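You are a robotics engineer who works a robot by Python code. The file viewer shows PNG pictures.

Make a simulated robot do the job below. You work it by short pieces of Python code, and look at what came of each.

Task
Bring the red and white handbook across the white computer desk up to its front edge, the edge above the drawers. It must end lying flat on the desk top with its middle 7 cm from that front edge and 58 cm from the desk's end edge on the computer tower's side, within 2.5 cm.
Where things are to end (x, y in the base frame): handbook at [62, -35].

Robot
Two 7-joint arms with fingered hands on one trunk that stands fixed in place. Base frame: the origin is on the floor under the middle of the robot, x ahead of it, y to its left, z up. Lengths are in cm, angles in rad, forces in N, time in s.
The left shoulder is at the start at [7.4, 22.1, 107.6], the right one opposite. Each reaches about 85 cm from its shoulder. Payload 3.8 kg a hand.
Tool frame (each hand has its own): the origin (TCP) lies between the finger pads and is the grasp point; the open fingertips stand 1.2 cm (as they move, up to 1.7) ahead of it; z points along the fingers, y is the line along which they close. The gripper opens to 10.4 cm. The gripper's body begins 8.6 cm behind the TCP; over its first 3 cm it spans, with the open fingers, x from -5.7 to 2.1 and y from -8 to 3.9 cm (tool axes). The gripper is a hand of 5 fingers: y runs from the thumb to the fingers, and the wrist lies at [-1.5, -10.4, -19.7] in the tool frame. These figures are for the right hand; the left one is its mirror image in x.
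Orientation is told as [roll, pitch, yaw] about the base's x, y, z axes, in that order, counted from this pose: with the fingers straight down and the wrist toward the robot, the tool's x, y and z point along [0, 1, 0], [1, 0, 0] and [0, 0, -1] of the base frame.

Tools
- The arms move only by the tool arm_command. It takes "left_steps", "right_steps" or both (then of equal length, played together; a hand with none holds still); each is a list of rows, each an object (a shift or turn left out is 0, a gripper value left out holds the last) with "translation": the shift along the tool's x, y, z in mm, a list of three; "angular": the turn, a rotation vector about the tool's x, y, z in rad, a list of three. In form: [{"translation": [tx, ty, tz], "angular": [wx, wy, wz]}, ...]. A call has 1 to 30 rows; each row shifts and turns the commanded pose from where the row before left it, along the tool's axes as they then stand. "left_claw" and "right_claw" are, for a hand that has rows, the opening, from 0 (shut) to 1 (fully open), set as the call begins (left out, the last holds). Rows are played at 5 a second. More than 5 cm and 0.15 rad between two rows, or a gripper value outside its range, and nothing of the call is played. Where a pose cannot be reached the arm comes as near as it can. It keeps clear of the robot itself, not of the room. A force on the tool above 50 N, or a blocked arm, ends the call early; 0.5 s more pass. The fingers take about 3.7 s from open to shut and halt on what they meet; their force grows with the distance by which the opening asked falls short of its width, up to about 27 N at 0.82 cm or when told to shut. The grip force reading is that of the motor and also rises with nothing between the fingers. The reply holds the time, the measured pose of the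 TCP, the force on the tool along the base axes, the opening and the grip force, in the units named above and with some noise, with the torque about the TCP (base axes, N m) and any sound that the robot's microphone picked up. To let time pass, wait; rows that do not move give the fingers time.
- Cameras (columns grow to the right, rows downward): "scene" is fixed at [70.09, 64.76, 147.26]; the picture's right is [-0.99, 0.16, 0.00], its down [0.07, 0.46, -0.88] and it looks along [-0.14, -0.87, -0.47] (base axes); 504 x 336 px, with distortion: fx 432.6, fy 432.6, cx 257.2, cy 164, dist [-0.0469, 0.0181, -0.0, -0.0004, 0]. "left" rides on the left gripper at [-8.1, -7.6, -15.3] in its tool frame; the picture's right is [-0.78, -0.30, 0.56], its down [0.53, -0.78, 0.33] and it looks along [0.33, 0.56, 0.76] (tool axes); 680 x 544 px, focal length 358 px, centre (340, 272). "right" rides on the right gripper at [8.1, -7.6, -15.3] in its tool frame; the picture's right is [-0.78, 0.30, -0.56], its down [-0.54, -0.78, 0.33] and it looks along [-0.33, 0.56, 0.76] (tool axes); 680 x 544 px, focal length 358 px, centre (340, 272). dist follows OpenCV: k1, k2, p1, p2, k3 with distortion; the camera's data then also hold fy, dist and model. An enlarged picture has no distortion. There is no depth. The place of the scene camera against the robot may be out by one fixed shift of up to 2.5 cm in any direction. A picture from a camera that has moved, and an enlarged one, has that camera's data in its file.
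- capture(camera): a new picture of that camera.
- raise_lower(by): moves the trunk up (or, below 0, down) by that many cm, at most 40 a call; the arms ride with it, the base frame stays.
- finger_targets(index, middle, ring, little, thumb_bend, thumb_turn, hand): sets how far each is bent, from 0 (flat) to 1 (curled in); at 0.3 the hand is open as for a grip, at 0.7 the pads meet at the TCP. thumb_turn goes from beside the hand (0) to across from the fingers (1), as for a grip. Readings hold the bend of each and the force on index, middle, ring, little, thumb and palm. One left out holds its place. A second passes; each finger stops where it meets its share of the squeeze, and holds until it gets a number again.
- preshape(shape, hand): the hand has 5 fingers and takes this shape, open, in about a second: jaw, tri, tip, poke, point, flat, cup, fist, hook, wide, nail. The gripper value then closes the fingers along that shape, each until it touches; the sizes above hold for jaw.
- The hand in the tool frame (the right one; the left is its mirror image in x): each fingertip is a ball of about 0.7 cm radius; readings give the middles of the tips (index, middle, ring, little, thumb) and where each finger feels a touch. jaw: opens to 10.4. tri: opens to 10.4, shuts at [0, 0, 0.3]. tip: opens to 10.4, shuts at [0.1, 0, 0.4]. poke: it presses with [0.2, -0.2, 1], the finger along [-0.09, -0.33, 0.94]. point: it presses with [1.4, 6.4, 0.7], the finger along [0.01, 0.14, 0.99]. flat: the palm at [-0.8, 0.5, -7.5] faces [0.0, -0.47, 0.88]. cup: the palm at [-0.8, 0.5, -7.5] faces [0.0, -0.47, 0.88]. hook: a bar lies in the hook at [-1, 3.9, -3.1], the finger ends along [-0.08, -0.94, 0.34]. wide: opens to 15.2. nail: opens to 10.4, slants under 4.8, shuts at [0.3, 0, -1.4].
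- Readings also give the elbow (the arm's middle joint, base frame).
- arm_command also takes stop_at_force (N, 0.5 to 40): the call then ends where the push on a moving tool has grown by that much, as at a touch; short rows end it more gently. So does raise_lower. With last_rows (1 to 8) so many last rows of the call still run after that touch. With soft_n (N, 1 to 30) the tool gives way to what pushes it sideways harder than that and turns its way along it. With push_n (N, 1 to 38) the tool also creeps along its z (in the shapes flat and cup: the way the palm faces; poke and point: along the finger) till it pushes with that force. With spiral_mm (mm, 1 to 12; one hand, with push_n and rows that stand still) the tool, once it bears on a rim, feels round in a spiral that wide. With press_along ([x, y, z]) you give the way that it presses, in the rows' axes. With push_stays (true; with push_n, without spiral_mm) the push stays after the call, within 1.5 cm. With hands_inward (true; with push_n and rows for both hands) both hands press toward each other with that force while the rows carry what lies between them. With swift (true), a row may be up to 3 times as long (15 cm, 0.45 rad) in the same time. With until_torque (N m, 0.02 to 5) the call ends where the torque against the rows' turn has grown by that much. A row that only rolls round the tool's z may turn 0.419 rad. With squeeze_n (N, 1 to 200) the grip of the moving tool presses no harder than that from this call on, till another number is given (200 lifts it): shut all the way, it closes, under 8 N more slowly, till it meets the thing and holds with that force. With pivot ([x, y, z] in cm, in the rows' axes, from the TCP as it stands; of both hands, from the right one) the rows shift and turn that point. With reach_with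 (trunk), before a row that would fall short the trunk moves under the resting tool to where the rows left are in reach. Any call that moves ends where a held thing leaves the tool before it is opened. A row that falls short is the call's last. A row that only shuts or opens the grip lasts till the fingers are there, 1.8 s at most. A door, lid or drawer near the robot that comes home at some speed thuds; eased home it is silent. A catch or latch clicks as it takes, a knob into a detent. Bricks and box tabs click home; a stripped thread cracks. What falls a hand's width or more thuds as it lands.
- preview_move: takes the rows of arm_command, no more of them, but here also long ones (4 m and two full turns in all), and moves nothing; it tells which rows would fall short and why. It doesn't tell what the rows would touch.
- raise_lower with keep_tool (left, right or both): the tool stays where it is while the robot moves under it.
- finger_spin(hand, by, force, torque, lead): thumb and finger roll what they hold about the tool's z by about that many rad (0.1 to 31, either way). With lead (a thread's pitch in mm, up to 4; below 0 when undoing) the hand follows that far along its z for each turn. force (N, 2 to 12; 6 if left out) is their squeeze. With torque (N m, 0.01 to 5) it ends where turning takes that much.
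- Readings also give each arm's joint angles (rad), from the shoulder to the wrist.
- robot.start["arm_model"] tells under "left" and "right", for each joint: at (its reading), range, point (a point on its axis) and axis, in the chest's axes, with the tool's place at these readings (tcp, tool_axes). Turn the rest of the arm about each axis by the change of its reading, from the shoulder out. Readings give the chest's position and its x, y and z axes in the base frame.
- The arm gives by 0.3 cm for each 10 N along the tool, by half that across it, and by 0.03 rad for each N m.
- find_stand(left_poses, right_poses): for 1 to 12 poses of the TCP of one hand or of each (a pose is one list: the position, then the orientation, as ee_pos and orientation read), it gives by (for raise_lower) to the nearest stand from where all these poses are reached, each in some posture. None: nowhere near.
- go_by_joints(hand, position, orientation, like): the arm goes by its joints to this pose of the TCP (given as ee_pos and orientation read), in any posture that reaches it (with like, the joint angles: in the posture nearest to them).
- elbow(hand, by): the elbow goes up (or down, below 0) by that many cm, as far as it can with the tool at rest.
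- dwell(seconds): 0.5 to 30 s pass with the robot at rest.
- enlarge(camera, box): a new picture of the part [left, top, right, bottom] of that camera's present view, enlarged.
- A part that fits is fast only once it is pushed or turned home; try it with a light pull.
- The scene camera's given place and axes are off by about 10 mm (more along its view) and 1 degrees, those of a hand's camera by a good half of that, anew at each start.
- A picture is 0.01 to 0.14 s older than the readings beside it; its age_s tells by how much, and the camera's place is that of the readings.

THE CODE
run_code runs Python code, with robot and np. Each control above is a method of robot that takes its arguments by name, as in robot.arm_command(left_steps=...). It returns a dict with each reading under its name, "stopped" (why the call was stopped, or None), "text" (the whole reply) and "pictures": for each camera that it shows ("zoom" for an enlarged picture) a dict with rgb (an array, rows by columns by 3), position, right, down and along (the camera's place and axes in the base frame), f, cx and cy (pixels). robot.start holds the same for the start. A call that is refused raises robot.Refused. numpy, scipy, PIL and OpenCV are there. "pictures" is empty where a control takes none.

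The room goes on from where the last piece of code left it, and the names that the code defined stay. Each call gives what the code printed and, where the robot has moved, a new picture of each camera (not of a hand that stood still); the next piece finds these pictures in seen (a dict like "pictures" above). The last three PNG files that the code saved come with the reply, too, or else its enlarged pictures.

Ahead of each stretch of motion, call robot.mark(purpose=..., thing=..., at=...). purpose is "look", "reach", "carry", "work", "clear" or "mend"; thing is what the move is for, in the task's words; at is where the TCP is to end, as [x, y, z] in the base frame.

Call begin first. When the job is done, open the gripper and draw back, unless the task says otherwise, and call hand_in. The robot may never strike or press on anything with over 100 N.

Request:
begin()

```text
The code runs in /workdir/runs/start0.
t: 0.0
left_ee_pos: [55.92, -6.24, 102.62]
left_orientation: [0.002, 0.001, 0.0]
left_contact_force: [0.5, -0.2, -0.6]
left_moment: [0.01, 0.0, 0.01]
left_grip_width: 10.38
left_grip_force: 0.0
left_shape: jaw
left_bend: [0.3, 0.3, 0.3, 0.3, 0.3, 0.97]
left_finger forces: [0.0, 0.1, 0.0, 0.1, 0.1, 0.0]
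left_fingertips: [[-0.57, 5.84, 0.37], [1.03, 5.86, 0.4], [2.79, 6.03, -0.02], [4.36, 5.69, -1.92], [-0.02, -5.9, 0.2]]
left_joint angles: [1.531, -0.024, -0.82, 1.532, 0.494, -1.983, 0.923]
left_elbow: [36.11, 19.37, 101.98]
right_ee_pos: [29.02, -40.54, 102.09]
right_orientation: [0.0, 0.0, 0.0]
right_contact_force: [0.4, 0.6, -0.5]
right_moment: [0.04, 0.0, 0.01]
right_grip_width: 10.39
right_grip_force: 0.1
right_shape: jaw
right_bend: [0.3, 0.3, 0.3, 0.3, 0.3, 0.97]
right_finger forces: [0.1, 0.0, 0.0, 0.0, 0.0, 0.1]
right_fingertips: [[0.61, 5.84, 0.29], [-1.13, 5.87, 0.37], [-2.84, 5.93, 0.04], [-4.28, 5.69, -1.91], [-0.01, -5.86, 0.18]]
right_joint angles: [-0.082, 0.935, 1.325, 2.445, 1.541, -2.011, 0.278]
right_elbow: [3.73, -47.21, 93.1]
trunk travel left (down, up): [-16.2, 29.4]
chest position: [3.63, 0.04, 108.37]
chest axes: [[0.9743, 0.0002, -0.2251], [-0.0002, 1.0, 0.0001], [0.2251, -0.0001, 0.9743]]
at 0 s; pictures: scene, right, left
```

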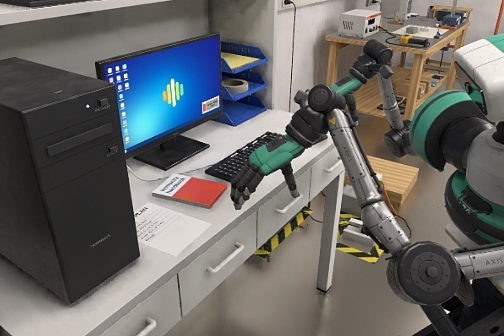

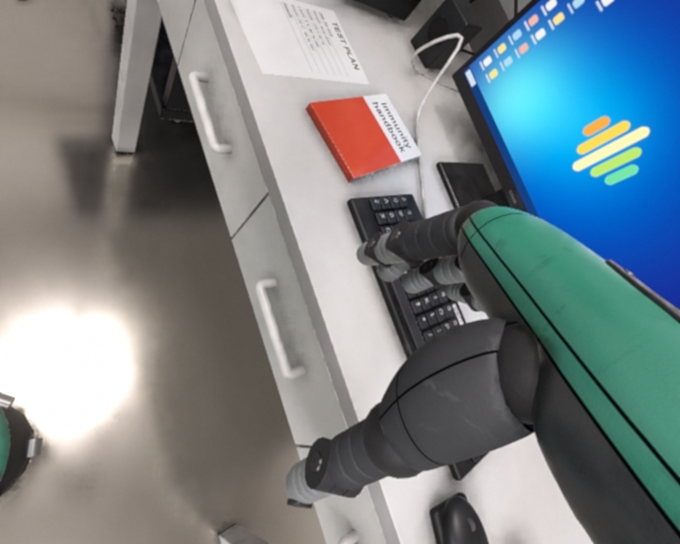

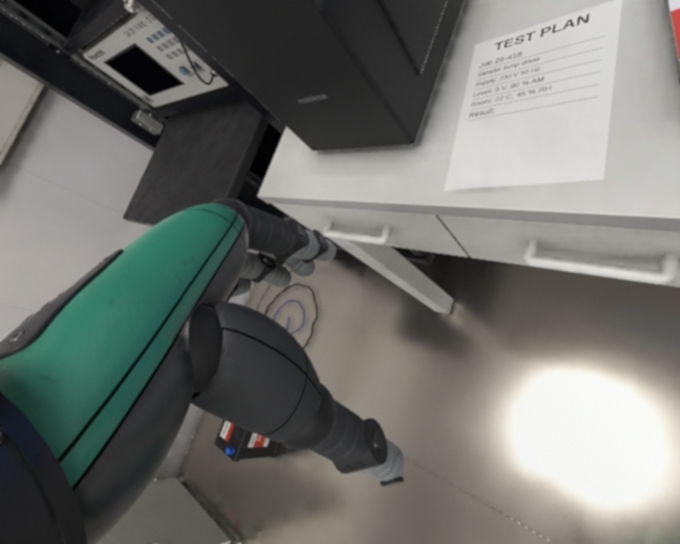

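```python
import numpy as np, cv2
from PIL import Image
S=robot.start
print(S.keys())
for k,p in S['pictures'].items():
    print(k,{a:b for a,b in p.items() if a!='rgb'})
print(S['arm_model'])
z1=robot.enlarge(camera='scene',box=[110,140,290,260])
print({a:b for a,b in z1['pictures']['zoom'].items() if a!='rgb'})
z2=robot.enlarge(camera='right',box=[240,40,460,216])
print({a:b for a,b in z2['pictures']['zoom'].items() if a!='rgb'})
print(z1['pictures']['zoom']['rgb'].shape,z2['pictures']['zoom']['rgb'].shape)
```

```text
dict_keys(['stopped', 'text', 't', 'left_ee_pos', 'left_orientation', 'left_contact_force', 'left_moment', 'left_grip_width', 'left_grip_force', 'left_shape', 'left_bend', 'left_finger forces', 'left_fingertips', 'left_joint angles', 'left_elbow', 'right_ee_pos', 'right_orientation', 'right_contact_force', 'right_moment', 'right_grip_width', 'right_grip_force', 'right_shape', 'right_bend', 'right_finger forces', 'right_fingertips', 'right_joint angles', 'right_elbow', 'trunk travel left (down, up)', 'chest position', 'chest axes', 'pictures', 'arm_model'])
scene {'position': array([ 70.09,  64.76, 147.26]), 'right': array([-0.9875,  0.1574,  0.    ]), 'down': array([ 0.0737,  0.4624, -0.8836]), 'along': array([-0.139 , -0.8726, -0.4682]), 'f': 432.6, 'cx': 257.2, 'cy': 164.0, 'fy': 432.6, 'dist': array([-0.0469,  0.0181, -0.    , -0.0004,  0.    ]), 'model': 'radial', 'age_s': 0.029}
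right {'position': array([ 21.42, -32.39, 117.49]), 'right': array([ 0.2979, -0.7753,  0.5569]), 'down': array([-0.7765, -0.5362, -0.3311]), 'along': array([ 0.5553, -0.3337, -0.7618]), 'f': 358.1, 'cx': 340.0, 'cy': 272.0, 'age_s': 0.026}
left {'position': array([ 48.34, -14.36, 117.9 ]), 'right': array([-0.2951, -0.777 , -0.5561]), 'down': array([-0.7775,  0.5335, -0.3329]), 'along': array([ 0.5553,  0.3342, -0.7616]), 'f': 358.1, 'cx': 340.0, 'cy': 272.0, 'age_s': 0.019}
{'left': {'at': [1.53083, -0.02356, -0.81961, 1.53257, 0.49393, -1.98322, 0.92398], 'range': [[-1.15192, 2.96706], [-0.40143, 2.56563], [-2.56563, 2.56563], [0.03491, 2.51327], [-2.86234, 2.86234], [-2.00713, 2.00713], [-3.00197, 3.00197]], 'point': [[3.97, 15.22, 0.02], [3.97, 22.12, 0.02], [12.72, 21.92, -0.33], [33.17, 19.27, 0.88], [36.63, 11.62, 7.83], [37.7, -4.69, 23.01], [41.91, -4.69, 19.47]], 'axis': [[0.0, -1.0, 0.0001], [0.0398, 0.0001, 0.9992], [-0.9989, 0.0236, 0.0398], [-0.0452, -0.6825, -0.7295], [-0.0482, 0.7309, -0.6808], [-0.5128, -0.603, -0.6111], [-0.766, -0.0002, 0.6429]], 'slides': [False, False, False, False, False, False, False], 'tcp': [52.31, -6.18, 6.14], 'tool_axes': [[-0.0004, 1.0, -0.0002], [0.9744, 0.0004, 0.2249], [0.2249, -0.0001, -0.9744]]}, 'right': {'at': [-0.08151, 0.9355, 1.32436, 2.44538, 1.54165, -2.0101, 0.27803], 'range': [[-1.15192, 2.96706], [-0.40143, 2.56563], [-2.56563, 2.56563], [0.03491, 2.51327], [-2.86234, 2.86234], [-2.00713, 2.00713], [-3.00197, 3.00197]], 'point': [[3.97, -15.19, 0.02], [3.97, -22.1, 0.02], [3.55, -29.15, -5.16], [3.47, -47.31, -15.0], [6.52, -47.53, -4.54], [11.73, -41.98, 16.43], [15.94, -41.98, 12.89]], 'axis': [[0.0, -1.0, 0.0001], [-0.9967, 0.0, 0.0811], [-0.0482, -0.805, -0.5913], [-0.9507, -0.1447, 0.2744], [0.2335, 0.2486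, 0.94], [0.1765, -0.9615, 0.2105], [0.7661, 0.0, -0.6427]], 'slides': [False, False, False, False, False, False, False], 'tcp': [26.35, -40.49, -0.44], 'tool_axes': [[-0.0002, 1.0, -0.0003], [0.9743, 0.0002, 0.2251], [0.2251, -0.0002, -0.9743]]}}
{'position': array([ 70.09,  64.76, 147.26]), 'right': array([-0.9875,  0.1574,  0.    ]), 'down': array([ 0.0737,  0.4624, -0.8836]), 'along': array([-0.139 , -0.8726, -0.4682]), 'f': 1187.9, 'cx': 410.2, 'cy': 66.2, 'age_s': 0.029}
{'position': array([ 21.42, -32.39, 117.49]), 'right': array([ 0.2979, -0.7753,  0.5569]), 'down': array([-0.7765, -0.5362, -0.3311]), 'along': array([ 0.5553, -0.3337, -0.7618]), 'f': 1106.9, 'cx': 309.1, 'cy': 717.1, 'age_s': 0.026}
(332, 504, 3) (544, 680, 3)
at 0 s; pictures: 002_zoom.png, 003_zoom.png
```

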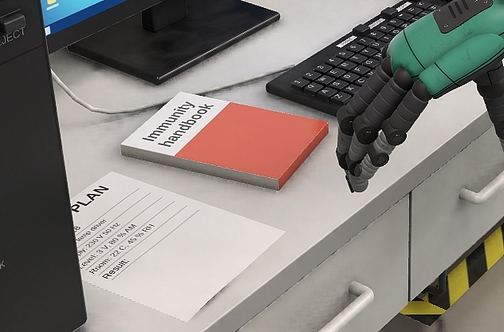

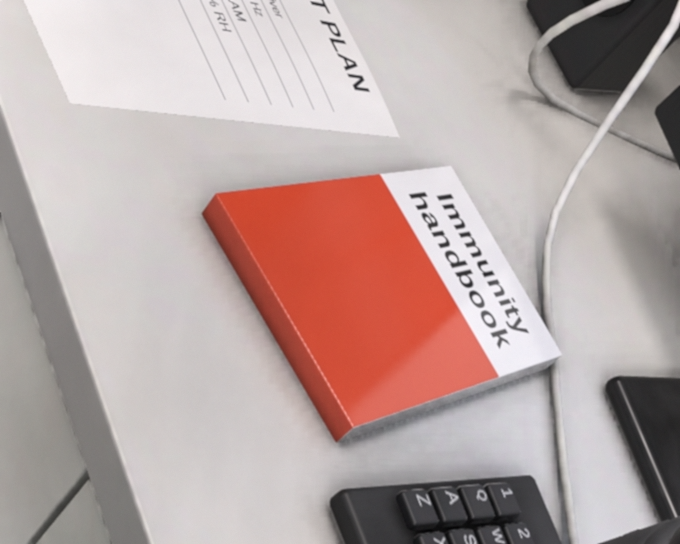

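```python
def ray(p,u,v):
    x=(u-p['cx'])/p['f']; y=(v-p['cy'])/p.get('fy',p['f'])
    if 'dist' in p and p['dist'] is not None:
        K=np.array([[p['f'],0,p['cx']],[0,p.get('fy',p['f']),p['cy']],[0,0,1]])
        q=cv2.undistortPoints(np.array([[[u,v]]],float),K,np.array(p['dist']))[0,0]; x,y=q
    d=np.array(p['along'])+x*np.array(p['right'])+y*np.array(p['down'])
    return np.array(p['position'],float),d/np.linalg.norm(d)
def tri(*rs):
    A=np.zeros((3,3));b=np.zeros(3)
    for o,d in rs:
        M=np.eye(3)-np.outer(d,d);A+=M;b+=M@o
    X=np.linalg.solve(A,b)
    return X,[float(np.linalg.norm(np.cross(X-o,d))) for o,d in rs]
def onz(p,u,v,z):
    o,d=ray(p,u,v);return o+d*(z-o[2])/d[2]
def proj(p,X):
    r=np.array(X)-p['position'];z=r@p['along']
    return np.array([p['cx']+p['f']*(r@p['right'])/z,p['cy']+p['f']*(r@p['down'])/z])
np.set_printoptions(precision=2,suppress=True)
Z1=z1['pictures']['zoom'];Z2=z2['pictures']['zoom']
for n,a,b in [('A',(279,180),(218,193)),('B',(121,144),(452,166)),('C',(181,92),(562,354)),('D',(328,122),(353,427)),('Ab',(278,191),(202,214)),('Db',(328,132),(337,442)),('paper fr',(285,232),(71,102)),('paper br',(113,171),(400,137))]:
    print(n,tri(ray(Z1,*a),ray(Z2,*b)))
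P=S['pictures']
print('paper fr',tri(ray(Z1,285,232),ray(Z2,71,102),ray(P['left'],604,179)))
print('paper fl',tri(ray(Z1,187,322),ray(P['left'],445,190)))
z3=robot.enlarge(camera='left',box=[400,0,680,224])
z4=robot.enlarge(camera='left',box=[230,80,510,304])
z5=robot.enlarge(camera='right',box=[180,100,500,356])
```

```text
A (array([ 67.62, -33.06,  83.66]), [0.3346008032326421, 0.3346008032326479])
B (array([ 83.24, -42.67,  83.75]), [0.6186425264566546, 0.618642526456661])
C (array([ 77.32, -53.52,  83.36]), [0.6208372411774827, 0.6208372411774871])
D (array([ 61.71, -44.03,  83.12]), [0.2021839642388392, 0.20218396423883764])
Ab (array([ 67.72, -33.08,  82.24]), [0.20633378840463235, 0.20633378840465422])
Db (array([ 61.73, -44.07,  81.82]), [0.15796868098277408, 0.1579686809827975])
paper fr (array([ 67.48, -25.76,  82.49]), [0.16016004522864288, 0.16016004522859167])
paper br (array([ 83.99, -39.54,  82.5 ]), [0.574150375865582, 0.574150375865584])
paper fr (array([ 66.9 , -26.24,  82.39]), [0.5807709972370737, 0.6749998225444165, 0.9792543444771852])
paper fl (array([ 76.19, -15.1 ,  81.6 ]), [0.15627376539407492, 0.1562737653940702])
at 0 s; pictures: 004_zoom.png, 005_zoom.png, 006_zoom.png
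```

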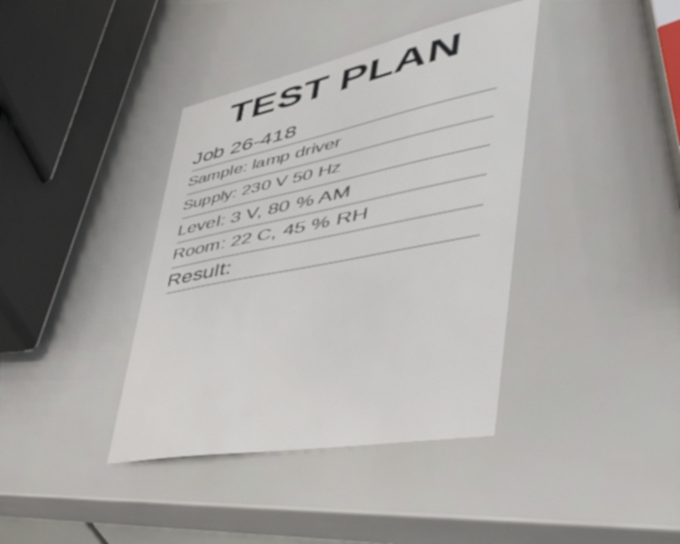

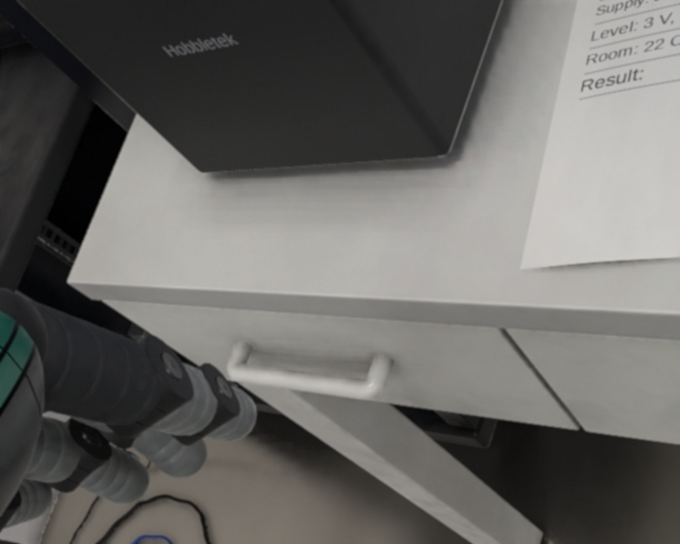

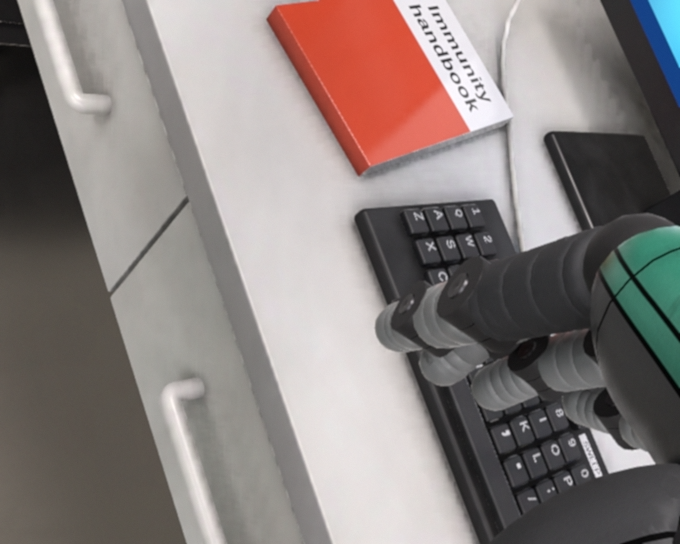

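```python
Z3=z3['pictures']['zoom'];Z4=z4['pictures']['zoom'];Z5=z5['pictures']['zoom']
print('paper fr LR',tri(ray(Z2,71,102),ray(Z3,494,435)))
print('paper fl',tri(ray(Z3,108,462),ray(Z1,187,322)))
for zd in (81.5,82,82.5):
    print('z',zd)
    E=[onz(Z4,69,283,zd),onz(Z4,680,312,zd),onz(Z3,0,494,zd),onz(Z3,680,521,zd),onz(Z2,0,108,zd),onz(Z2,146,544,zd),onz(Z5,147,0,zd),onz(Z5,331,544,zd)]
    for e in E:print(e)
    E=np.array(E)[:,:2];m=E.mean(0);u=np.linalg.svd(E-m)[2][0]
    if u[1]>0:u=-u
    n=np.array([-u[1],u[0]])
    print('u',u,'n',n,'res',(E-m)@n,'target',(np.array([62,-35])-m)@n,(np.array([62,-35])-E[0])@u)
    B=np.array([onz(Z2,*b,zd+1.5) for b in [(218,193),(452,166),(562,354),(353,427)]])
    print(B,B.mean(0),(B.mean(0)[:2]-m)@n,(B.mean(0)[:2]-E[0])@u)
    B=np.array([onz(Z1,*b,zd+1.5) for b in [(279,180),(121,144),(181,92),(328,122)]])
    print(B,B.mean(0))
    print('kbd',onz(Z5,356,212,zd+1),onz(Z5,497,200,zd+1.5),'paper',onz(Z2,71,102,zd),onz(Z2,400,137,zd),onz(Z3,494,435,zd),onz(Z3,108,462,zd))
print('monitor', tri(ray(P['scene'],127,156),ray(P['right'],453,75)))
print('tower',onz(Z4,203,171,82),onz(Z4,449,154,82))
```

```text
paper fr LR (array([ 65.13, -26.09,  84.35]), [0.11511187087368177, 0.11511187087368281])
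paper fl (array([ 76.18, -15.04,  81.65]), [0.1624961654071197, 0.16249616540712908])
z 81.5
[99.02 11.34 81.5 ]
[ 69.17 -19.23  81.5 ]
[78.47 -9.67 81.5 ]
[ 60.12 -28.76  81.5 ]
[ 65.45 -23.68  81.5 ]
[ 50.17 -38.55  81.5 ]
[ 62.67 -26.56  81.5 ]
[ 37.14 -51.55  81.5 ]
u [-0.7  -0.71] n [ 0.71 -0.7 ] res [-0.2  -0.09 -0.15  0.12  0.37 -0.12  0.4  -0.32] target 5.8309725828346455 59.00627452857284
[[ 69.03 -33.24  83.  ]
 [ 85.82 -43.35  83.  ]
 [ 79.   -54.35  83.  ]
 [ 62.13 -44.22  83.  ]] [ 73.99 -43.79  83.  ] 20.548150746982376 56.88019370594213
[[ 67.43 -33.54  83.  ]
 [ 83.07 -42.81  83.  ]
 [ 77.1  -52.97  83.  ]
 [ 61.62 -43.89  83.  ]] [ 72.3 -43.3  83. ]
kbd [ 58.2  -44.77  82.5 ] [ 68.55 -55.01  83.  ] paper [ 69.02 -25.63  81.5 ] [ 86.87 -40.11  81.5 ] [ 66.47 -26.97  81.5 ] [ 76.11 -14.97  81.5 ]
z 82
[98.33 10.99 82.  ]
[ 68.88 -19.16  82.  ]
[78.06 -9.74 82.  ]
[ 59.95 -28.57  82.  ]
[ 64.84 -23.8   82.  ]
[ 49.77 -38.47  82.  ]
[ 62.09 -26.64  82.  ]
[ 36.93 -51.28  82.  ]
u [-0.7  -0.71] n [ 0.71 -0.7 ] res [-0.21 -0.05 -0.12  0.17  0.32 -0.14  0.35 -0.32] target 6.143628156143496 58.25871881567825
[[ 68.34 -33.23  83.5 ]
 [ 84.88 -43.19  83.5 ]
 [ 78.17 -54.04  83.5 ]
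 [ 61.54 -44.05  83.5 ]] [ 73.23 -43.62  83.5 ] 20.198871919015474 56.53070157162199
[[ 67.45 -32.77  83.5 ]
 [ 82.97 -41.97  83.5 ]
 [ 77.04 -52.05  83.5 ]
 [ 61.68 -43.04  83.5 ]] [ 72.29 -42.46  83.5 ]
kbd [ 57.67 -44.6   83.  ] [ 67.87 -54.68  83.5 ] paper [ 68.36 -25.72  82.  ] [ 85.96 -40.    82.  ] [ 66.22 -26.8   82.  ] [ 75.73 -14.96  82.  ]
z 82.5
[97.63 10.63 82.5 ]
[ 68.6 -19.1  82.5]
[77.64 -9.8  82.5 ]
[ 59.79 -28.37  82.5 ]
[ 64.23 -23.92  82.5 ]
[ 49.38 -38.38  82.5 ]
[ 61.52 -26.73  82.5 ]
[ 36.71 -51.01  82.5 ]
u [-0.7  -0.71] n [ 0.71 -0.7 ] res [-0.22 -0.01 -0.1   0.23  0.27 -0.16  0.3  -0.31] target 6.455929384576764 57.51017394776035
[[ 67.65 -33.21  84.  ]
 [ 83.95 -43.03  84.  ]
 [ 77.33 -53.72  84.  ]
 [ 60.95 -43.88  84.  ]] [ 72.47 -43.46  84.  ] 19.850216558086025 56.181353676684765
[[ 67.47 -32.01  84.  ]
 [ 82.87 -41.14  84.  ]
 [ 76.99 -51.14  84.  ]
 [ 61.75 -42.2   84.  ]] [ 72.27 -41.62  84.  ]
kbd [ 57.15 -44.42  83.5 ] [ 67.19 -54.35  84.  ] paper [ 67.7  -25.82  82.5 ] [ 85.06 -39.89  82.5 ] [ 65.97 -26.63  82.5 ] [ 75.35 -14.96  82.5 ]
monitor (array([ 89.7 , -50.27,  91.6 ]), [0.2761026665711695, 0.276102666571152])
tower [98.03 -1.93 82.  ] [ 84.92 -15.3   82.  ]
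at 0 s; pictures: none, as the robot has not moved
```

```python
from scipy.spatial.transform import Rotation as Rot, Slerp
print('monitor bottom',onz(P['scene'],222,113,91.6),onz(P['right'],510,195,91.6))
R0=np.array([[0,1,0],[1,0,0],[0,0,-1.]]).T
def Rof(o): return Rot.from_euler('xyz',o).as_matrix()@R0
def rows(p0,Ra,poses):
    out=[];p=np.array(p0,float);R=Ra
    for q,Q in poses:
        q=np.array(q,float)
        out.append({'translation':(10*R.T@(q-p)).tolist(),'angular':Rot.from_matrix(R.T@Q).as_rotvec().tolist()})
        p,R=q,Q
    return out
def ease(n): 
    t=np.arange(1,n+1)/n; return t*t*(3-2*t)
def bez(pts,s):
    pts=[np.array(p,float) for p in pts]
    while len(pts)>1: pts=[a*(1-s)+b*s for a,b in zip(pts[:-1],pts[1:])]
    return pts[0]
def path(pts,Ra,Rb,n):
    sl=Slerp([0,1],Rot.from_matrix([Ra,Rb]))
    return rows(pts[0],Ra,[(bez(pts,s),sl(s).as_matrix()) for s in ease(n)])
yaw=np.radians(-31)
ax=np.array([np.cos(yaw),np.sin(yaw)])
c0=np.array([72.5,-43.4])
hov=np.r_[c0+0.8*ax,89.0]
p0=np.array(S['right_ee_pos']);Ra=Rof(S['right_orientation']);Rb=Rof([0,0,yaw])
st=path([p0,[50,-42,101],[69,-43.5,99],hov],Ra,Rb,18)
print(max(np.linalg.norm(r['translation']) for r in st))
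more=rows(hov,Rb,[(np.r_[hov[:2],83.8],Rb),(np.r_[np.array([62,-35])+0.8*ax,83.8],Rb)])
print(robot.preview_move(right_steps=st+more)['text'])
print(robot.find_stand(right_poses=[list(hov)+[0,0,yaw],list(hov[:2])+[83.5,0,0,yaw],[62.7,-35.4,84,0,0,yaw]])['text'])
```

```text
monitor bottom [ 59.8 -79.   91.6] [ 73.88 -68.01  91.6 ]
43.53041973119774
every row is in reach
right fingertips at the last pose, as now bent (base frame): [[68.1, -37.8, 83.5], [67.3, -39.3, 83.4], [66.4, -40.8, 83.8], [65.5, -42.0, 85.7], [57.7, -32.3, 83.6]]
by: -10.0
at 0 s; pictures: scene
```

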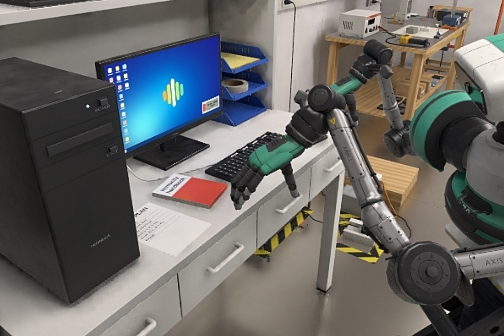

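```python
from scipy.optimize import least_squares
M=S['arm_model']['right']
Cp=np.array(S['chest position']);CR=np.array(S['chest axes']).T
def fk(q):
    R=np.eye(3);t=np.zeros(3);pts=[]
    for i in range(7):
        a=np.array(M['axis'][i]);a=a/np.linalg.norm(a);p=np.array(M['point'][i])
        pts.append(Cp+CR@(R@p+t))
        Ri=Rot.from_rotvec(a*(q[i]-M['at'][i])).as_matrix()
        t=R@(p-Ri@p)+t;R=R@Ri
    return Cp+CR@(R@np.array(M['tcp'])+t),CR@R@np.array(M['tool_axes']).T,pts
print(fk(S['right_joint angles'])[:2])
rg=np.array(M['range'])
def ik(p,R,q0):
    def f(q):
        a,B,_=fk(q);return np.r_[a-p,30*Rot.from_matrix(B.T@R).as_rotvec(),0.05*(q-q0)]
    r=least_squares(f,np.clip(q0,rg[:,0]+1e-3,rg[:,1]-1e-3),bounds=(rg[:,0],rg[:,1]));return r.x,np.linalg.norm(r.fun[:6])
q=np.array(S['right_joint angles'])
sl=Slerp([0,1],Rot.from_matrix([Ra,Rb]))
for s in ease(9):
    p=bez([p0,[50,-42,101],[69,-43.5,99],hov],s);q,e=ik(p,sl(s).as_matrix(),q);print(p,q,round(e,2),fk(q)[2][3])
for p in [np.r_[hov[:2],84.5],np.r_[hov[:2],83.5],np.array([62.7,-35.4,84.5])]:
    q,e=ik(p,Rb,q);print(p,q,round(e,2),fk(q)[2][3])
for p in [list(hov),list(hov[:2])+[84.5],[62.7,-35.4,84.5]]:
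    print(robot.find_stand(right_poses=[p+[0,0,yaw]])['text'])
```

```text
(array([ 29.19, -40.48, 101.99]), array([[ 0.,  1., -0.],
       [ 1., -0.,  0.],
       [ 0., -0., -1.]]))
[ 31.17 -40.69 101.97] [-0.1   0.98  1.27  2.41  1.5  -1.96  0.3 ] 0.0 [  3.93 -47.86  93.98]
[ 36.84 -41.09 101.62] [-0.13  1.12  1.12  2.31  1.4  -1.79  0.38] 0.0 [  5.11 -49.49  97.33]
[ 44.71 -41.66 100.94] [-0.19  1.37  0.95  2.12  1.34 -1.55  0.5 ] 0.0 [  7.66 -51.14 103.56]
[ 53.3  -42.3   99.74] [-0.36  1.69  0.87  1.86  1.38 -1.28  0.63] 0.0 [ 12.3  -50.77 111.26]
[ 61.15 -42.89  97.85] [-0.57  1.98  0.87  1.56  1.45 -1.09  0.71] 0.0 [ 18.62 -47.97 115.67]
[ 67.17 -43.35  95.29] [-0.76  2.19  0.9   1.28  1.52 -0.99  0.74] 0.0 [ 24.28 -44.46 116.33]
[ 70.92 -43.64  92.42] [-0.91  2.34  0.91  1.05  1.56 -0.93  0.76] 0.0 [ 28.17 -41.47 115.09]
[ 72.7  -43.78  90.  ] [-1.    2.42  0.92  0.92  1.59 -0.9   0.78] 0.0 [ 30.21 -39.61 113.66]
[ 73.19 -43.81  89.  ] [-1.04  2.44  0.92  0.87  1.59 -0.89  0.79] 0.0 [ 30.83 -38.99 113.05]
[ 73.19 -43.81  84.5 ] [-1.11  2.45  0.91  0.87  1.57 -0.82  0.84] 0.0 [ 31.3  -38.82 111.25]
[ 73.19 -43.81  83.5 ] [-1.13  2.46  0.9   0.86  1.57 -0.8   0.85] 0.0 [ 31.43 -38.73 110.81]
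[ 62.7 -35.4  84.5] [-0.87  2.17  0.86  1.65  1.14 -1.02  1.38] 0.0 [ 24.67 -44.95 114.04]
by: -10.0
by: -10.0
by: 0.0
at 0 s; pictures: scene
```

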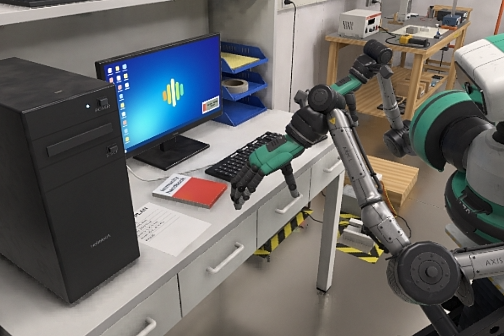

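```python
robot.mark(purpose='reach',thing='red and white handbook',at=[float(hov[0]),float(hov[1]),84.8])
r=robot.arm_command(right_steps=st)
print(r['text'])
```

```text
t: 4.1
left_ee_pos: [55.89, -6.26, 102.63]
left_orientation: [0.002, 0.001, 0.0]
left_contact_force: [0.1, 0.7, -0.5]
left_moment: [-0.05, 0.0, -0.02]
left_grip_width: 10.38
left_grip_force: 0.0
left_shape: jaw
left_bend: [0.3, 0.3, 0.3, 0.3, 0.3, 0.97]
left_finger forces: [0.1, 0.1, 0.1, 0.0, 0.0, 0.0]
left_fingertips: [[-0.57, 5.84, 0.37], [1.03, 5.86, 0.4], [2.79, 6.03, -0.02], [4.36, 5.69, -1.92], [-0.02, -5.9, 0.2]]
left_joint angles: [1.531, -0.024, -0.82, 1.532, 0.494, -1.984, 0.925]
left_elbow: [35.94, 19.22, 101.67]
right_ee_pos: [73.25, -43.82, 88.98]
right_orientation: [-0.003, 0.004, -0.54]
right_contact_force: [-0.6, -0.6, -0.2]
right_moment: [-0.02, -0.04, 0.02]
right_grip_width: 10.4
right_grip_force: 0.1
right_shape: jaw
right_bend: [0.3, 0.3, 0.3, 0.3, 0.3, 0.97]
right_finger forces: [0.0, 0.1, 0.0, 0.0, 0.0, 0.0]
right_fingertips: [[0.61, 5.84, 0.29], [-1.13, 5.87, 0.37], [-2.84, 5.93, 0.04], [-4.28, 5.69, -1.91], [-0.01, -5.86, 0.18]]
right_joint angles: [-1.028, 2.464, 0.885, 0.857, 1.632, -0.881, 0.784]
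right_elbow: [30.99, -38.79, 113.48]
right joints allow a turn about the tool's z of: [0.349, -0.698]
trunk travel left (down, up): [-16.2, 29.4]
chest position: [3.63, 0.04, 108.37]
chest axes: [[0.9743, 0.0, -0.2251], [0.0, 1.0, 0.0001], [0.2251, -0.0001, 0.9743]]
at 4 s; pictures: scene, right
```

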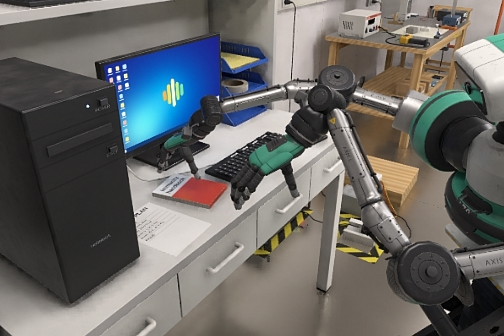

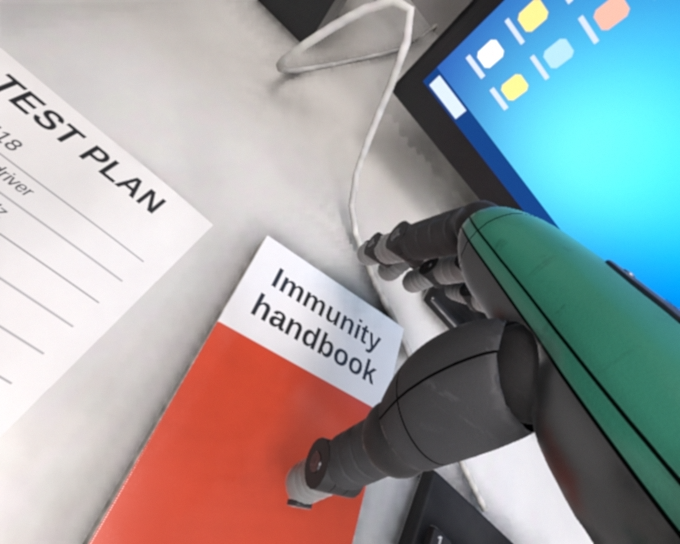

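```python
H=seen['right']
print('B',tri(ray(H,268,236),ray(Z2,452,166)),tri(ray(H,268,236),ray(Z1,121,144)))
print('C',tri(ray(H,403,327),ray(Z2,562,354)),tri(ray(H,403,327),ray(Z1,181,92)))
print('red L',tri(ray(H,218,321),ray(Z2,380,174)))
print('paper',tri(ray(H,213,225),ray(Z2,400,137)))
for z in (83.5,84,84.5):
    print(z,[onz(H,*a,z) for a in [(268,236),(403,327),(218,321),(92,543),(354,543)]])
im=H['rgb'].copy()
Rn=Rof(r['right_orientation'])
for t in r['right_fingertips']:
    w=np.array(r['right_ee_pos'])+Rn@np.array(t);a=proj(H,w);w[2]=84;b=proj(H,w)
    cv2.circle(im,tuple(int(x) for x in a),4,(0,255,255),1);cv2.circle(im,tuple(int(x) for x in b),5,(0,200,0),2)
Image.fromarray(im).save('o.png')
```

```text
B (array([ 80.49, -42.18,  85.69]), [0.302819623402423, 0.3028196234024365]) (array([ 82.78, -43.82,  82.07]), [0.508766434772037, 0.5087664347720263])
C (array([ 74.53, -52.49,  85.46]), [0.2589882583426483, 0.2589882583426405]) (array([ 76.49, -58.24,  79.81]), [0.9695346344876332, 0.9695346344876576])
red L (array([ 75.13, -38.88,  85.71]), [0.2872926302411353, 0.28729263024114343])
paper (array([ 81.36, -39.19,  84.43]), [0.28343236561831725, 0.2834323656183269])
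83.5 [array([ 81.5, -42.9,  83.5]), array([ 74.82, -54.13,  83.5 ]), array([ 75.58, -39.25,  83.5 ]), array([ 66.28, -33.71,  83.5 ]), array([ 62.16, -46.64,  83.5 ])]
84 [array([ 81.25, -42.66,  84.  ]), array([ 74.73, -53.62,  84.  ]), array([ 75.47, -39.1 ,  84.  ]), array([ 66.39, -33.69,  84.  ]), array([ 62.37, -46.31,  84.  ])]
84.5 [array([ 80.99, -42.42,  84.5 ]), array([ 74.63, -53.11,  84.5 ]), array([ 75.36, -38.95,  84.5 ]), array([ 66.5 , -33.67,  84.5 ]), array([ 62.58, -45.98,  84.5 ])]
at 4 s; pictures: o.png
```

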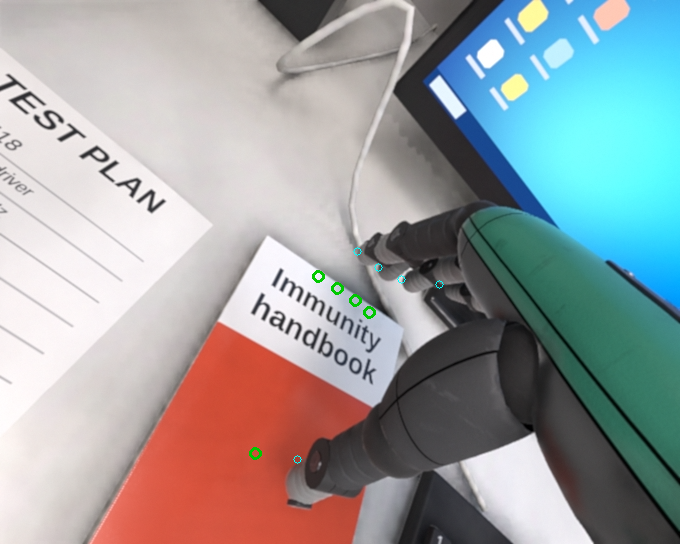

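```python
def corr(p,d):
    q=dict(p);B=np.array([p['right'],p['down'],p['along']]).T
    q['position']=np.array(p['position'])+B@d[:3]
    B2=B@Rot.from_rotvec(d[3:]).as_matrix()
    q['right'],q['down'],q['along']=B2.T
    return q
def projd(p,X):
    r=np.array(X)-p['position'];z=r@p['along'];x=r@p['right']/z;y=r@p['down']/z
    if 'dist' in p:
        k=p['dist'];r2=x*x+y*y;s=1+k[0]*r2+k[1]*r2*r2;x*=s;y*=s
    return np.array([p['cx']+p['f']*x,p['cy']+p['f']*y])
z6=robot.enlarge(camera='scene',box=[140,120,320,240]);Z6=z6['pictures']['zoom']
z7=robot.enlarge(camera='scene',box=[140,130,230,190]);Z7=z7['pictures']['zoom']
im=cv2.resize(Z6['rgb'],None,fx=2,fy=2,interpolation=cv2.INTER_CUBIC)
tips={}
for h in ('left','right'):
    tips[h]=[np.array(r[h+'_ee_pos'])+Rof(r[h+'_orientation'])@np.array(t) for t in r[h+'_fingertips']]
    for w in tips[h]:
        a=proj(Z6,w);print(h,w,a*2);cv2.circle(im,tuple(int(2*x) for x in a),4,(0,255,255),1)
Image.fromarray(im).save('o.png')
Image.fromarray(cv2.resize(Z7['rgb'],None,fx=2,fy=2,interpolation=cv2.INTER_CUBIC)).save('o2.png')
```

```text
left [ 61.73  -6.83 102.25] [569.67 413.16]
left [ 61.75  -5.23 102.23] [574.9  437.86]
left [ 61.92  -3.47 102.65] [576.36 455.26]
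left [ 61.58  -1.9  104.55] [591.61 431.67]
left [ 49.99  -6.28 102.44] [895.17 389.58]
right [ 78.57 -46.3   88.66] [154.23 263.23]
right [ 77.7  -47.81  88.59] [172.  249.7]
right [ 76.88 -49.3   88.92] [187.83 229.78]
right [ 75.94 -50.42  90.88] [202.68 186.15]
right [ 68.22 -40.82  88.82] [360.54 296.29]
at 4 s; pictures: o.png, o2.png
```

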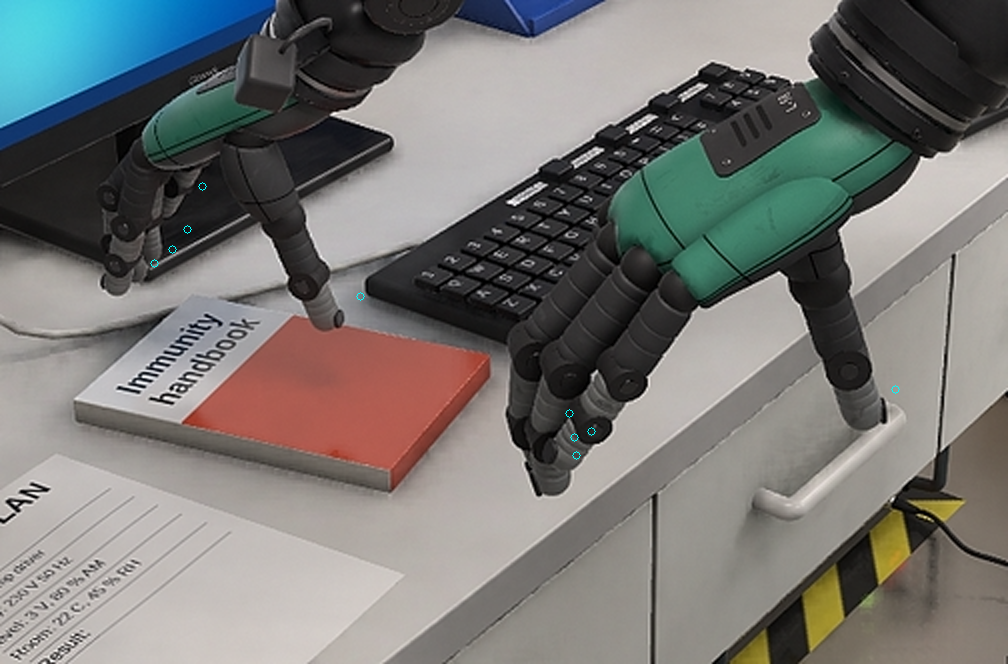

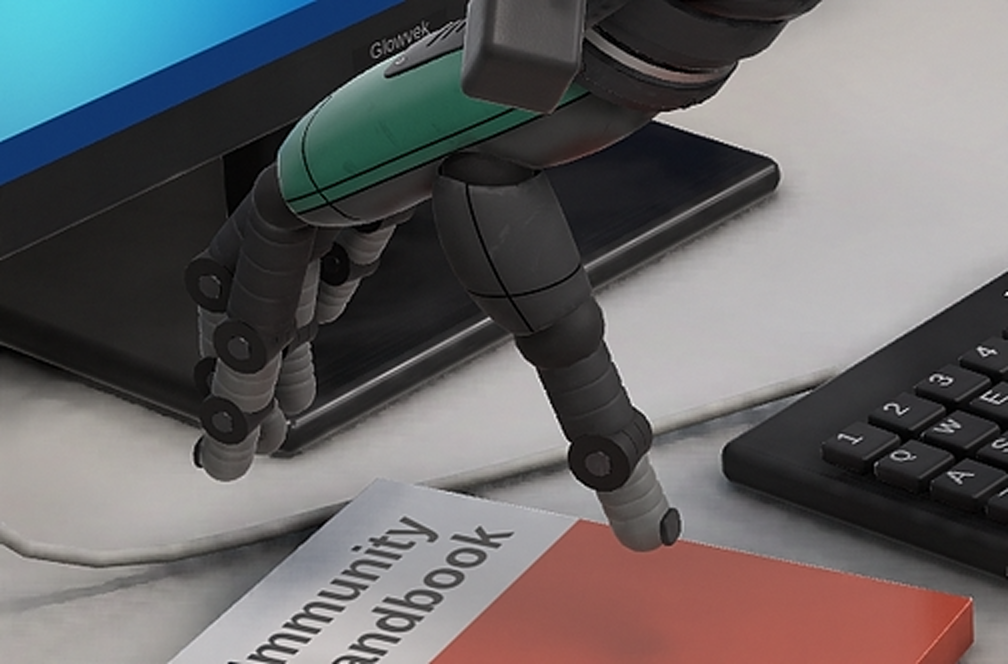

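```python
def bookc(c,th,L,W,z):
    a=np.array([np.cos(th),np.sin(th)]);b=np.array([-a[1],a[0]]);c=np.array(c)
    return {k:np.r_[c+i*L/2*a+j*W/2*b,z] for k,(i,j) in dict(A=(-1,1),B=(1,1),C=(1,-1),D=(-1,-1)).items()}
def unpack(x): return dict(s=x[0:6],r=x[6:12],l=x[12:18])
def res(x):
    d=unpack(x);cx,cy,th,L,W,zt,zd=x[18:25];pf=np.r_[x[25:27],zd];pb=np.r_[x[27:29],zd];ec=x[29:31];ea=x[31]
    K=bookc([cx,cy],th,L,W,zt);K['Ab']=np.r_[K['A'][:2],zd];K['Db']=np.r_[K['D'][:2],zd];K['pf']=pf;K['pb']=pb;K['ec']=np.r_[ec,zd]
    K['ri']=tips['right'][0];K['rt']=tips['right'][4];K['lt']=tips['left'][4];K['lr']=tips['left'][2];K['li']=tips['left'][0]
    obs=[('s',Z1,1.5,dict(A=(279,180),B=(121,144),C=(181,92),D=(328,122),Ab=(279,190),Db=(328,132),pf=(285,232),pb=(113,171))),
     ('r',Z2,2,dict(A=(218,193),B=(452,166),C=(562,354),D=(353,427),Ab=(202,214),Db=(337,442),pf=(71,102),pb=(400,137))),
     ('r',H,2,dict(B=(268,236),C=(403,327),pb=(213,225))),('r',H,6,dict(ri=(368,254),rt=(303,480))),
     ('l',P['left'],6,dict(li=(324,250),lt=(388,462))),
     ('l',Z3,3,dict(pf=(494,435))),('l',Z4,3,dict(ec=(69,283))),
     ('s',Z6,2,dict(ri=(57,142),rt=(160.5,158),lt=(431,204.5),lr=(276,238.5)))]
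    o=[]
    for c,p,s,ob in obs:
        q=corr(p,d[c])
        for k,uv in ob.items(): o+=list((projd(q,K[k])-uv)/s)
    n=np.array([np.cos(ea),np.sin(ea)])
    for c,p,uv in [('l',Z4,(680,312)),('l',Z3,(0,494)),('l',Z3,(680,521)),('r',Z2,(0,108)),('r',Z2,(146,544)),('r',Z5,(147,0)),('r',Z5,(331,544))]:
        o.append((onz(corr(p,d[c]),*uv,zd)[:2]-ec)@n/0.2)
    o+=list(d['s'][:3]/1.7)+list(d['s'][3:]/0.017)
    for c in 'rl': o+=list(d[c][:3]/0.5)+list(d[c][3:]/0.01)
    return np.array(o)
x0=np.r_[np.zeros(18),70,-43,yaw,18,12,85.6,84.2,65,-26,81,-39,96,10,-0.78]
f=least_squares(res,x0);X=f.x;sd=np.sqrt(np.diag(np.linalg.inv(f.jac.T@f.jac)))
print(f.cost,unpack(X));print(X[18:],sd[18:],np.degrees(X[20]),np.degrees(X[31]));print(f.fun)
n=np.array([np.cos(X[31]),np.sin(X[31])]);u=np.array([n[1],-n[0]]);ec=X[29:31]
print('target by edges',ec+7*n+58*u,'given',(np.array([62,-35])-ec)@n,(np.array([62,-35])-ec)@u)
```

```text
9.296186040769033 {'s': array([-1.1 , -0.4 , -0.93,  0.  ,  0.03,  0.  ]), 'r': array([-0.22, -0.21,  1.01, -0.01, -0.01, -0.01]), 'l': array([-0.09,  0.22,  0.21,  0.  , -0.01,  0.01])}
[ 70.29 -42.76  -0.54  17.89  11.92  84.38  83.06  65.66 -26.01  81.88
 -39.29  97.42  10.49  -0.79] [0.11 0.2  0.   0.1  0.08 0.2  0.2  0.15 0.23 0.15 0.22 0.73 0.53 0.01] -31.046783660921392 -45.13439298508598
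[-0.43 -0.61 -0.22  0.05 -0.37 -0.18  0.23 -0.2  -0.05  0.28  0.42  0.28
  0.54 -0.1  -0.39  0.22 -0.41  0.43 -0.28 -0.03 -0.04  0.2   0.29 -0.25
  0.41 -0.01 -0.27 -0.05 -0.21 -0.09 -0.12 -0.03 -0.04 -0.23 -0.15  0.38
  0.19  0.35 -0.49 -0.18 -0.18 -0.78  0.15  0.08  0.15 -0.12 -0.11 -0.67
  0.02 -0.32  0.51  0.06  0.59  0.17  0.1   0.16 -0.69 -0.08  0.28 -0.04
  1.35 -0.46 -0.81  0.03 -0.07 -0.65 -0.23 -0.55  0.29  1.49  0.18 -0.44
 -0.42  2.01 -0.51 -0.67 -0.54 -0.18  0.44  0.41  0.42 -0.51  0.85]
target by edges [ 61.25 -35.39] given 7.255765876561727 57.19273211124406
at 4 s; pictures: none, as the robot has not moved
```

```python
c0=X[18:20].copy();D=unpack(X)
tc=c0+0.6*ax
w=[bez([hov,np.r_[tc,88.2],np.r_[tc,86.6]],s) for s in (0.25,0.5,0.75,1)]+[np.r_[tc,z] for z in np.arange(86.35,84.5,-0.2)]
robot.mark(purpose='reach',thing='red and white handbook',at=[float(tc[0]),float(tc[1]),85.3])
r=robot.arm_command(right_steps=rows(hov,Rb,[(p,Rb) for p in w]),stop_at_force=4)
def show(r):
    print(r['stopped']);print('\n'.join(l for l in r['text'].split('\n') if not l.startswith('left_')))
show(r)
```

```text
stopped in row 13 (right hand): the force on the tool changed by as much as was asked; the commanded pose now lies on the row's line, as far along as the tool got
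t: 7.8
right_ee_pos: [71.09, -43.12, 85.52]
right_orientation: [-0.004, -0.007, -0.538]
right_contact_force: [-0.1, -0.1, 1.5]
right_moment: [0.0, -0.05, -0.05]
right_grip_width: 10.33
right_grip_force: 0.0
right_shape: jaw
right_bend: [0.3, 0.3, 0.3, 0.3, 0.3, 0.97]
right_finger forces: [0.1, 1.1, 0.0, 0.1, 0.0, 0.1]
right_fingertips: [[0.61, 5.84, 0.29], [-1.13, 5.87, 0.37], [-2.84, 5.93, 0.04], [-4.28, 5.69, -1.91], [-0.01, -5.86, 0.18]]
right_touch: [-, [-0.81, 6.23, 1.19], -, -, -]
right_joint angles: [-0.988, 2.382, 0.806, 1.072, 1.506, -0.815, 0.969]
right_elbow: [29.58, -40.97, 113.68]
right joints allow a turn about the tool's z of: [0.524, -0.873]
trunk travel left (down, up): [-16.2, 29.4]
chest position: [3.62, 0.05, 108.37]
chest axes: [[0.9744, 0.0, -0.225], [0.0, 1.0, 0.0], [0.225, 0.0001, 0.9744]]
stopped in row 13 (right hand): the force on the tool changed by as much as was asked; the commanded pose now lies on the row's line, as far along as the tool got
at 8 s; pictures: scene, right
```

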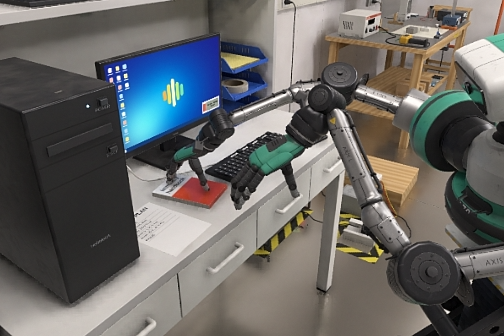

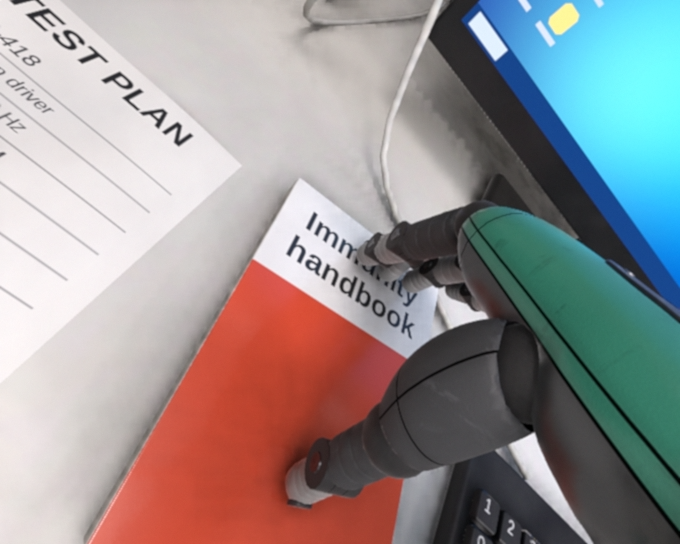

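```python
H1=seen['right'];r1=r
Hc=corr(H1,D['r']);print(onz(Hc,300,178,84.35),onz(Hc,252,259,84.35),bookc(c0,X[20],X[21],X[22],84.35))
goal=np.array([61.8,-35.1]);dv=np.r_[goal-c0,0]
pe=np.array(r['right_ee_pos'])+dv
robot.mark(purpose='work',thing='red and white handbook',at=[float(v) for v in pe])
stp=[{'translation':[0,0,0],'angular':[-0.006,0,0]} for _ in range(3)]+[{'translation':[0,0,0]}]
Rc=Rb@Rot.from_rotvec([-0.018,0,0]).as_matrix()
fr=[0.015,0.03,0.045,0.055,0.055,0.055,0.055,0.05,0.04]
stp+=[{'translation':(10*Rc.T@dv*k).tolist()} for k in fr]
r=robot.arm_command(right_steps=stp,push_n=9)
show(r)
```

```text
[ 81.11 -42.26  84.35] [ 75.66 -38.93  84.35] {'A': array([ 65.7 , -33.04,  84.35]), 'B': array([ 81.03, -42.27,  84.35]), 'C': array([ 74.88, -52.48,  84.35]), 'D': array([ 59.55, -43.26,  84.35])}
None
t: 10.9
right_ee_pos: [67.85, -40.18, 85.24]
right_orientation: [0.001, -0.038, -0.542]
right_contact_force: [2.3, -1.6, 8.9]
right_moment: [-0.34, -0.44, -0.02]
right_grip_width: 9.76
right_grip_force: 0.1
right_shape: jaw
right_bend: [0.3, 0.29, 0.3, 0.3, 0.35, 0.97]
right_finger forces: [0.1, 8.2, 0.1, 0.0, 0.1, 0.1]
right_fingertips: [[0.61, 5.84, 0.29], [-1.09, 6.08, 0.35], [-2.84, 5.93, 0.04], [-4.28, 5.69, -1.91], [0.13, -5.94, 0.04]]
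right_touch: [-, [-0.98, 6.43, 1.01], -, -, -]
right_joint angles: [-0.866, 2.304, 0.726, 1.365, 1.312, -0.836, 1.23]
right_elbow: [27.3, -42.66, 115.19]
right joints allow a turn about the tool's z of: [0.873, -1.396]
trunk travel left (down, up): [-16.2, 29.4]
chest position: [3.42, 0.02, 108.49]
chest axes: [[0.9745, -0.0001, -0.2242], [0.0, 1.0, -0.0003], [0.2242, 0.0003, 0.9745]]
at 11 s; pictures: scene, right
```

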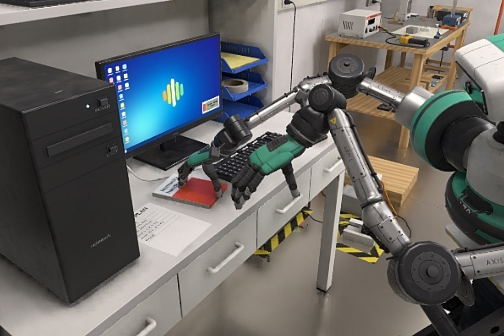

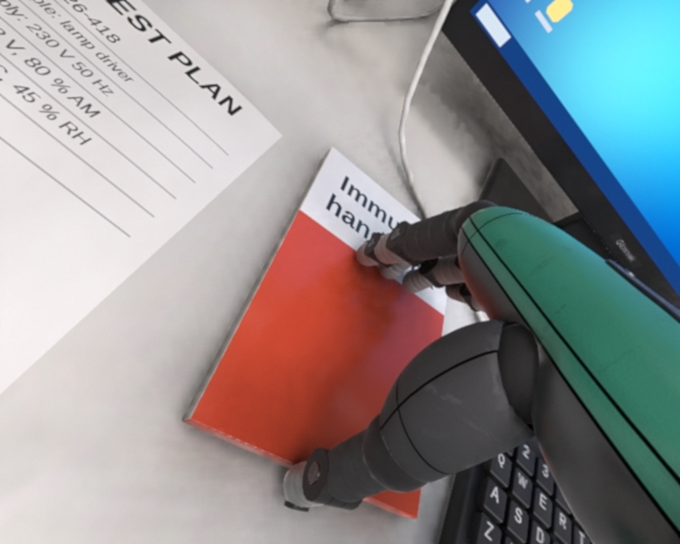

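```python
H2=seen['right'];r2=r
Hc=corr(H2,D['r'])
print([onz(Hc,*a,84.35) for a in [(189,419),(333,147),(417,517)]],onz(Hc,282,136,83.05))
z8=robot.enlarge(camera='scene',box=[145,150,235,210])
z9=robot.enlarge(camera='right',box=[300,140,520,316])
print('cable',[onz(corr(H,D['r']),*a,83.3) for a in [(353,210),(362,255),(385,305),(405,350),(465,465)]],onz(Hc,404,160,83.3),onz(Hc,422,215,83.3))
print('mon base',tri(ray(corr(H,D['r']),424,292),ray(corr(Z2,D['r']),608,380)),onz(corr(Z2,D['r']),608,380,84),onz(corr(Z2,D['r']),668,515,84),onz(corr(Z2,D['r']),680,378,84))
print('mon corner',tri(ray(corr(H,D['r']),394,92),ray(corr(P['right'],D['r']),453,75)))
print('kbd',onz(corr(Z5,D['r']),356,212,84.3),onz(corr(Z5,D['r']),497,200,84.5))
```

```text
[array([ 65.46, -32.84,  84.35]), array([ 81.07, -42.33,  84.35]), array([ 59.23, -43.32,  84.35])] [ 81.92 -39.28  83.05]
cable [array([ 84.86, -50.48,  83.3 ]), array([ 80.93, -50.65,  83.3 ]), array([ 76.89, -52.13,  83.3 ]), array([ 73.35, -53.37,  83.3 ]), array([ 64.5 , -57.35,  83.3 ])] [ 83.28 -50.81  83.3 ] [ 78.05 -51.28  83.3 ]
mon base (array([ 78.05, -56.74,  83.32]), [0.09699138196110742, 0.09699138196110989]) [ 76.76 -56.13  84.  ] [ 70.94 -62.36  84.  ] [ 82.35 -61.27  84.  ]
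mon corner (array([ 90.91, -50.34,  90.1 ]), [0.018796445135908762, 0.018796445135893923])
kbd [ 55.5  -43.64  84.3 ] [ 65.24 -53.09  84.5 ]
at 11 s; pictures: 022_zoom.png, 023_zoom.png
```

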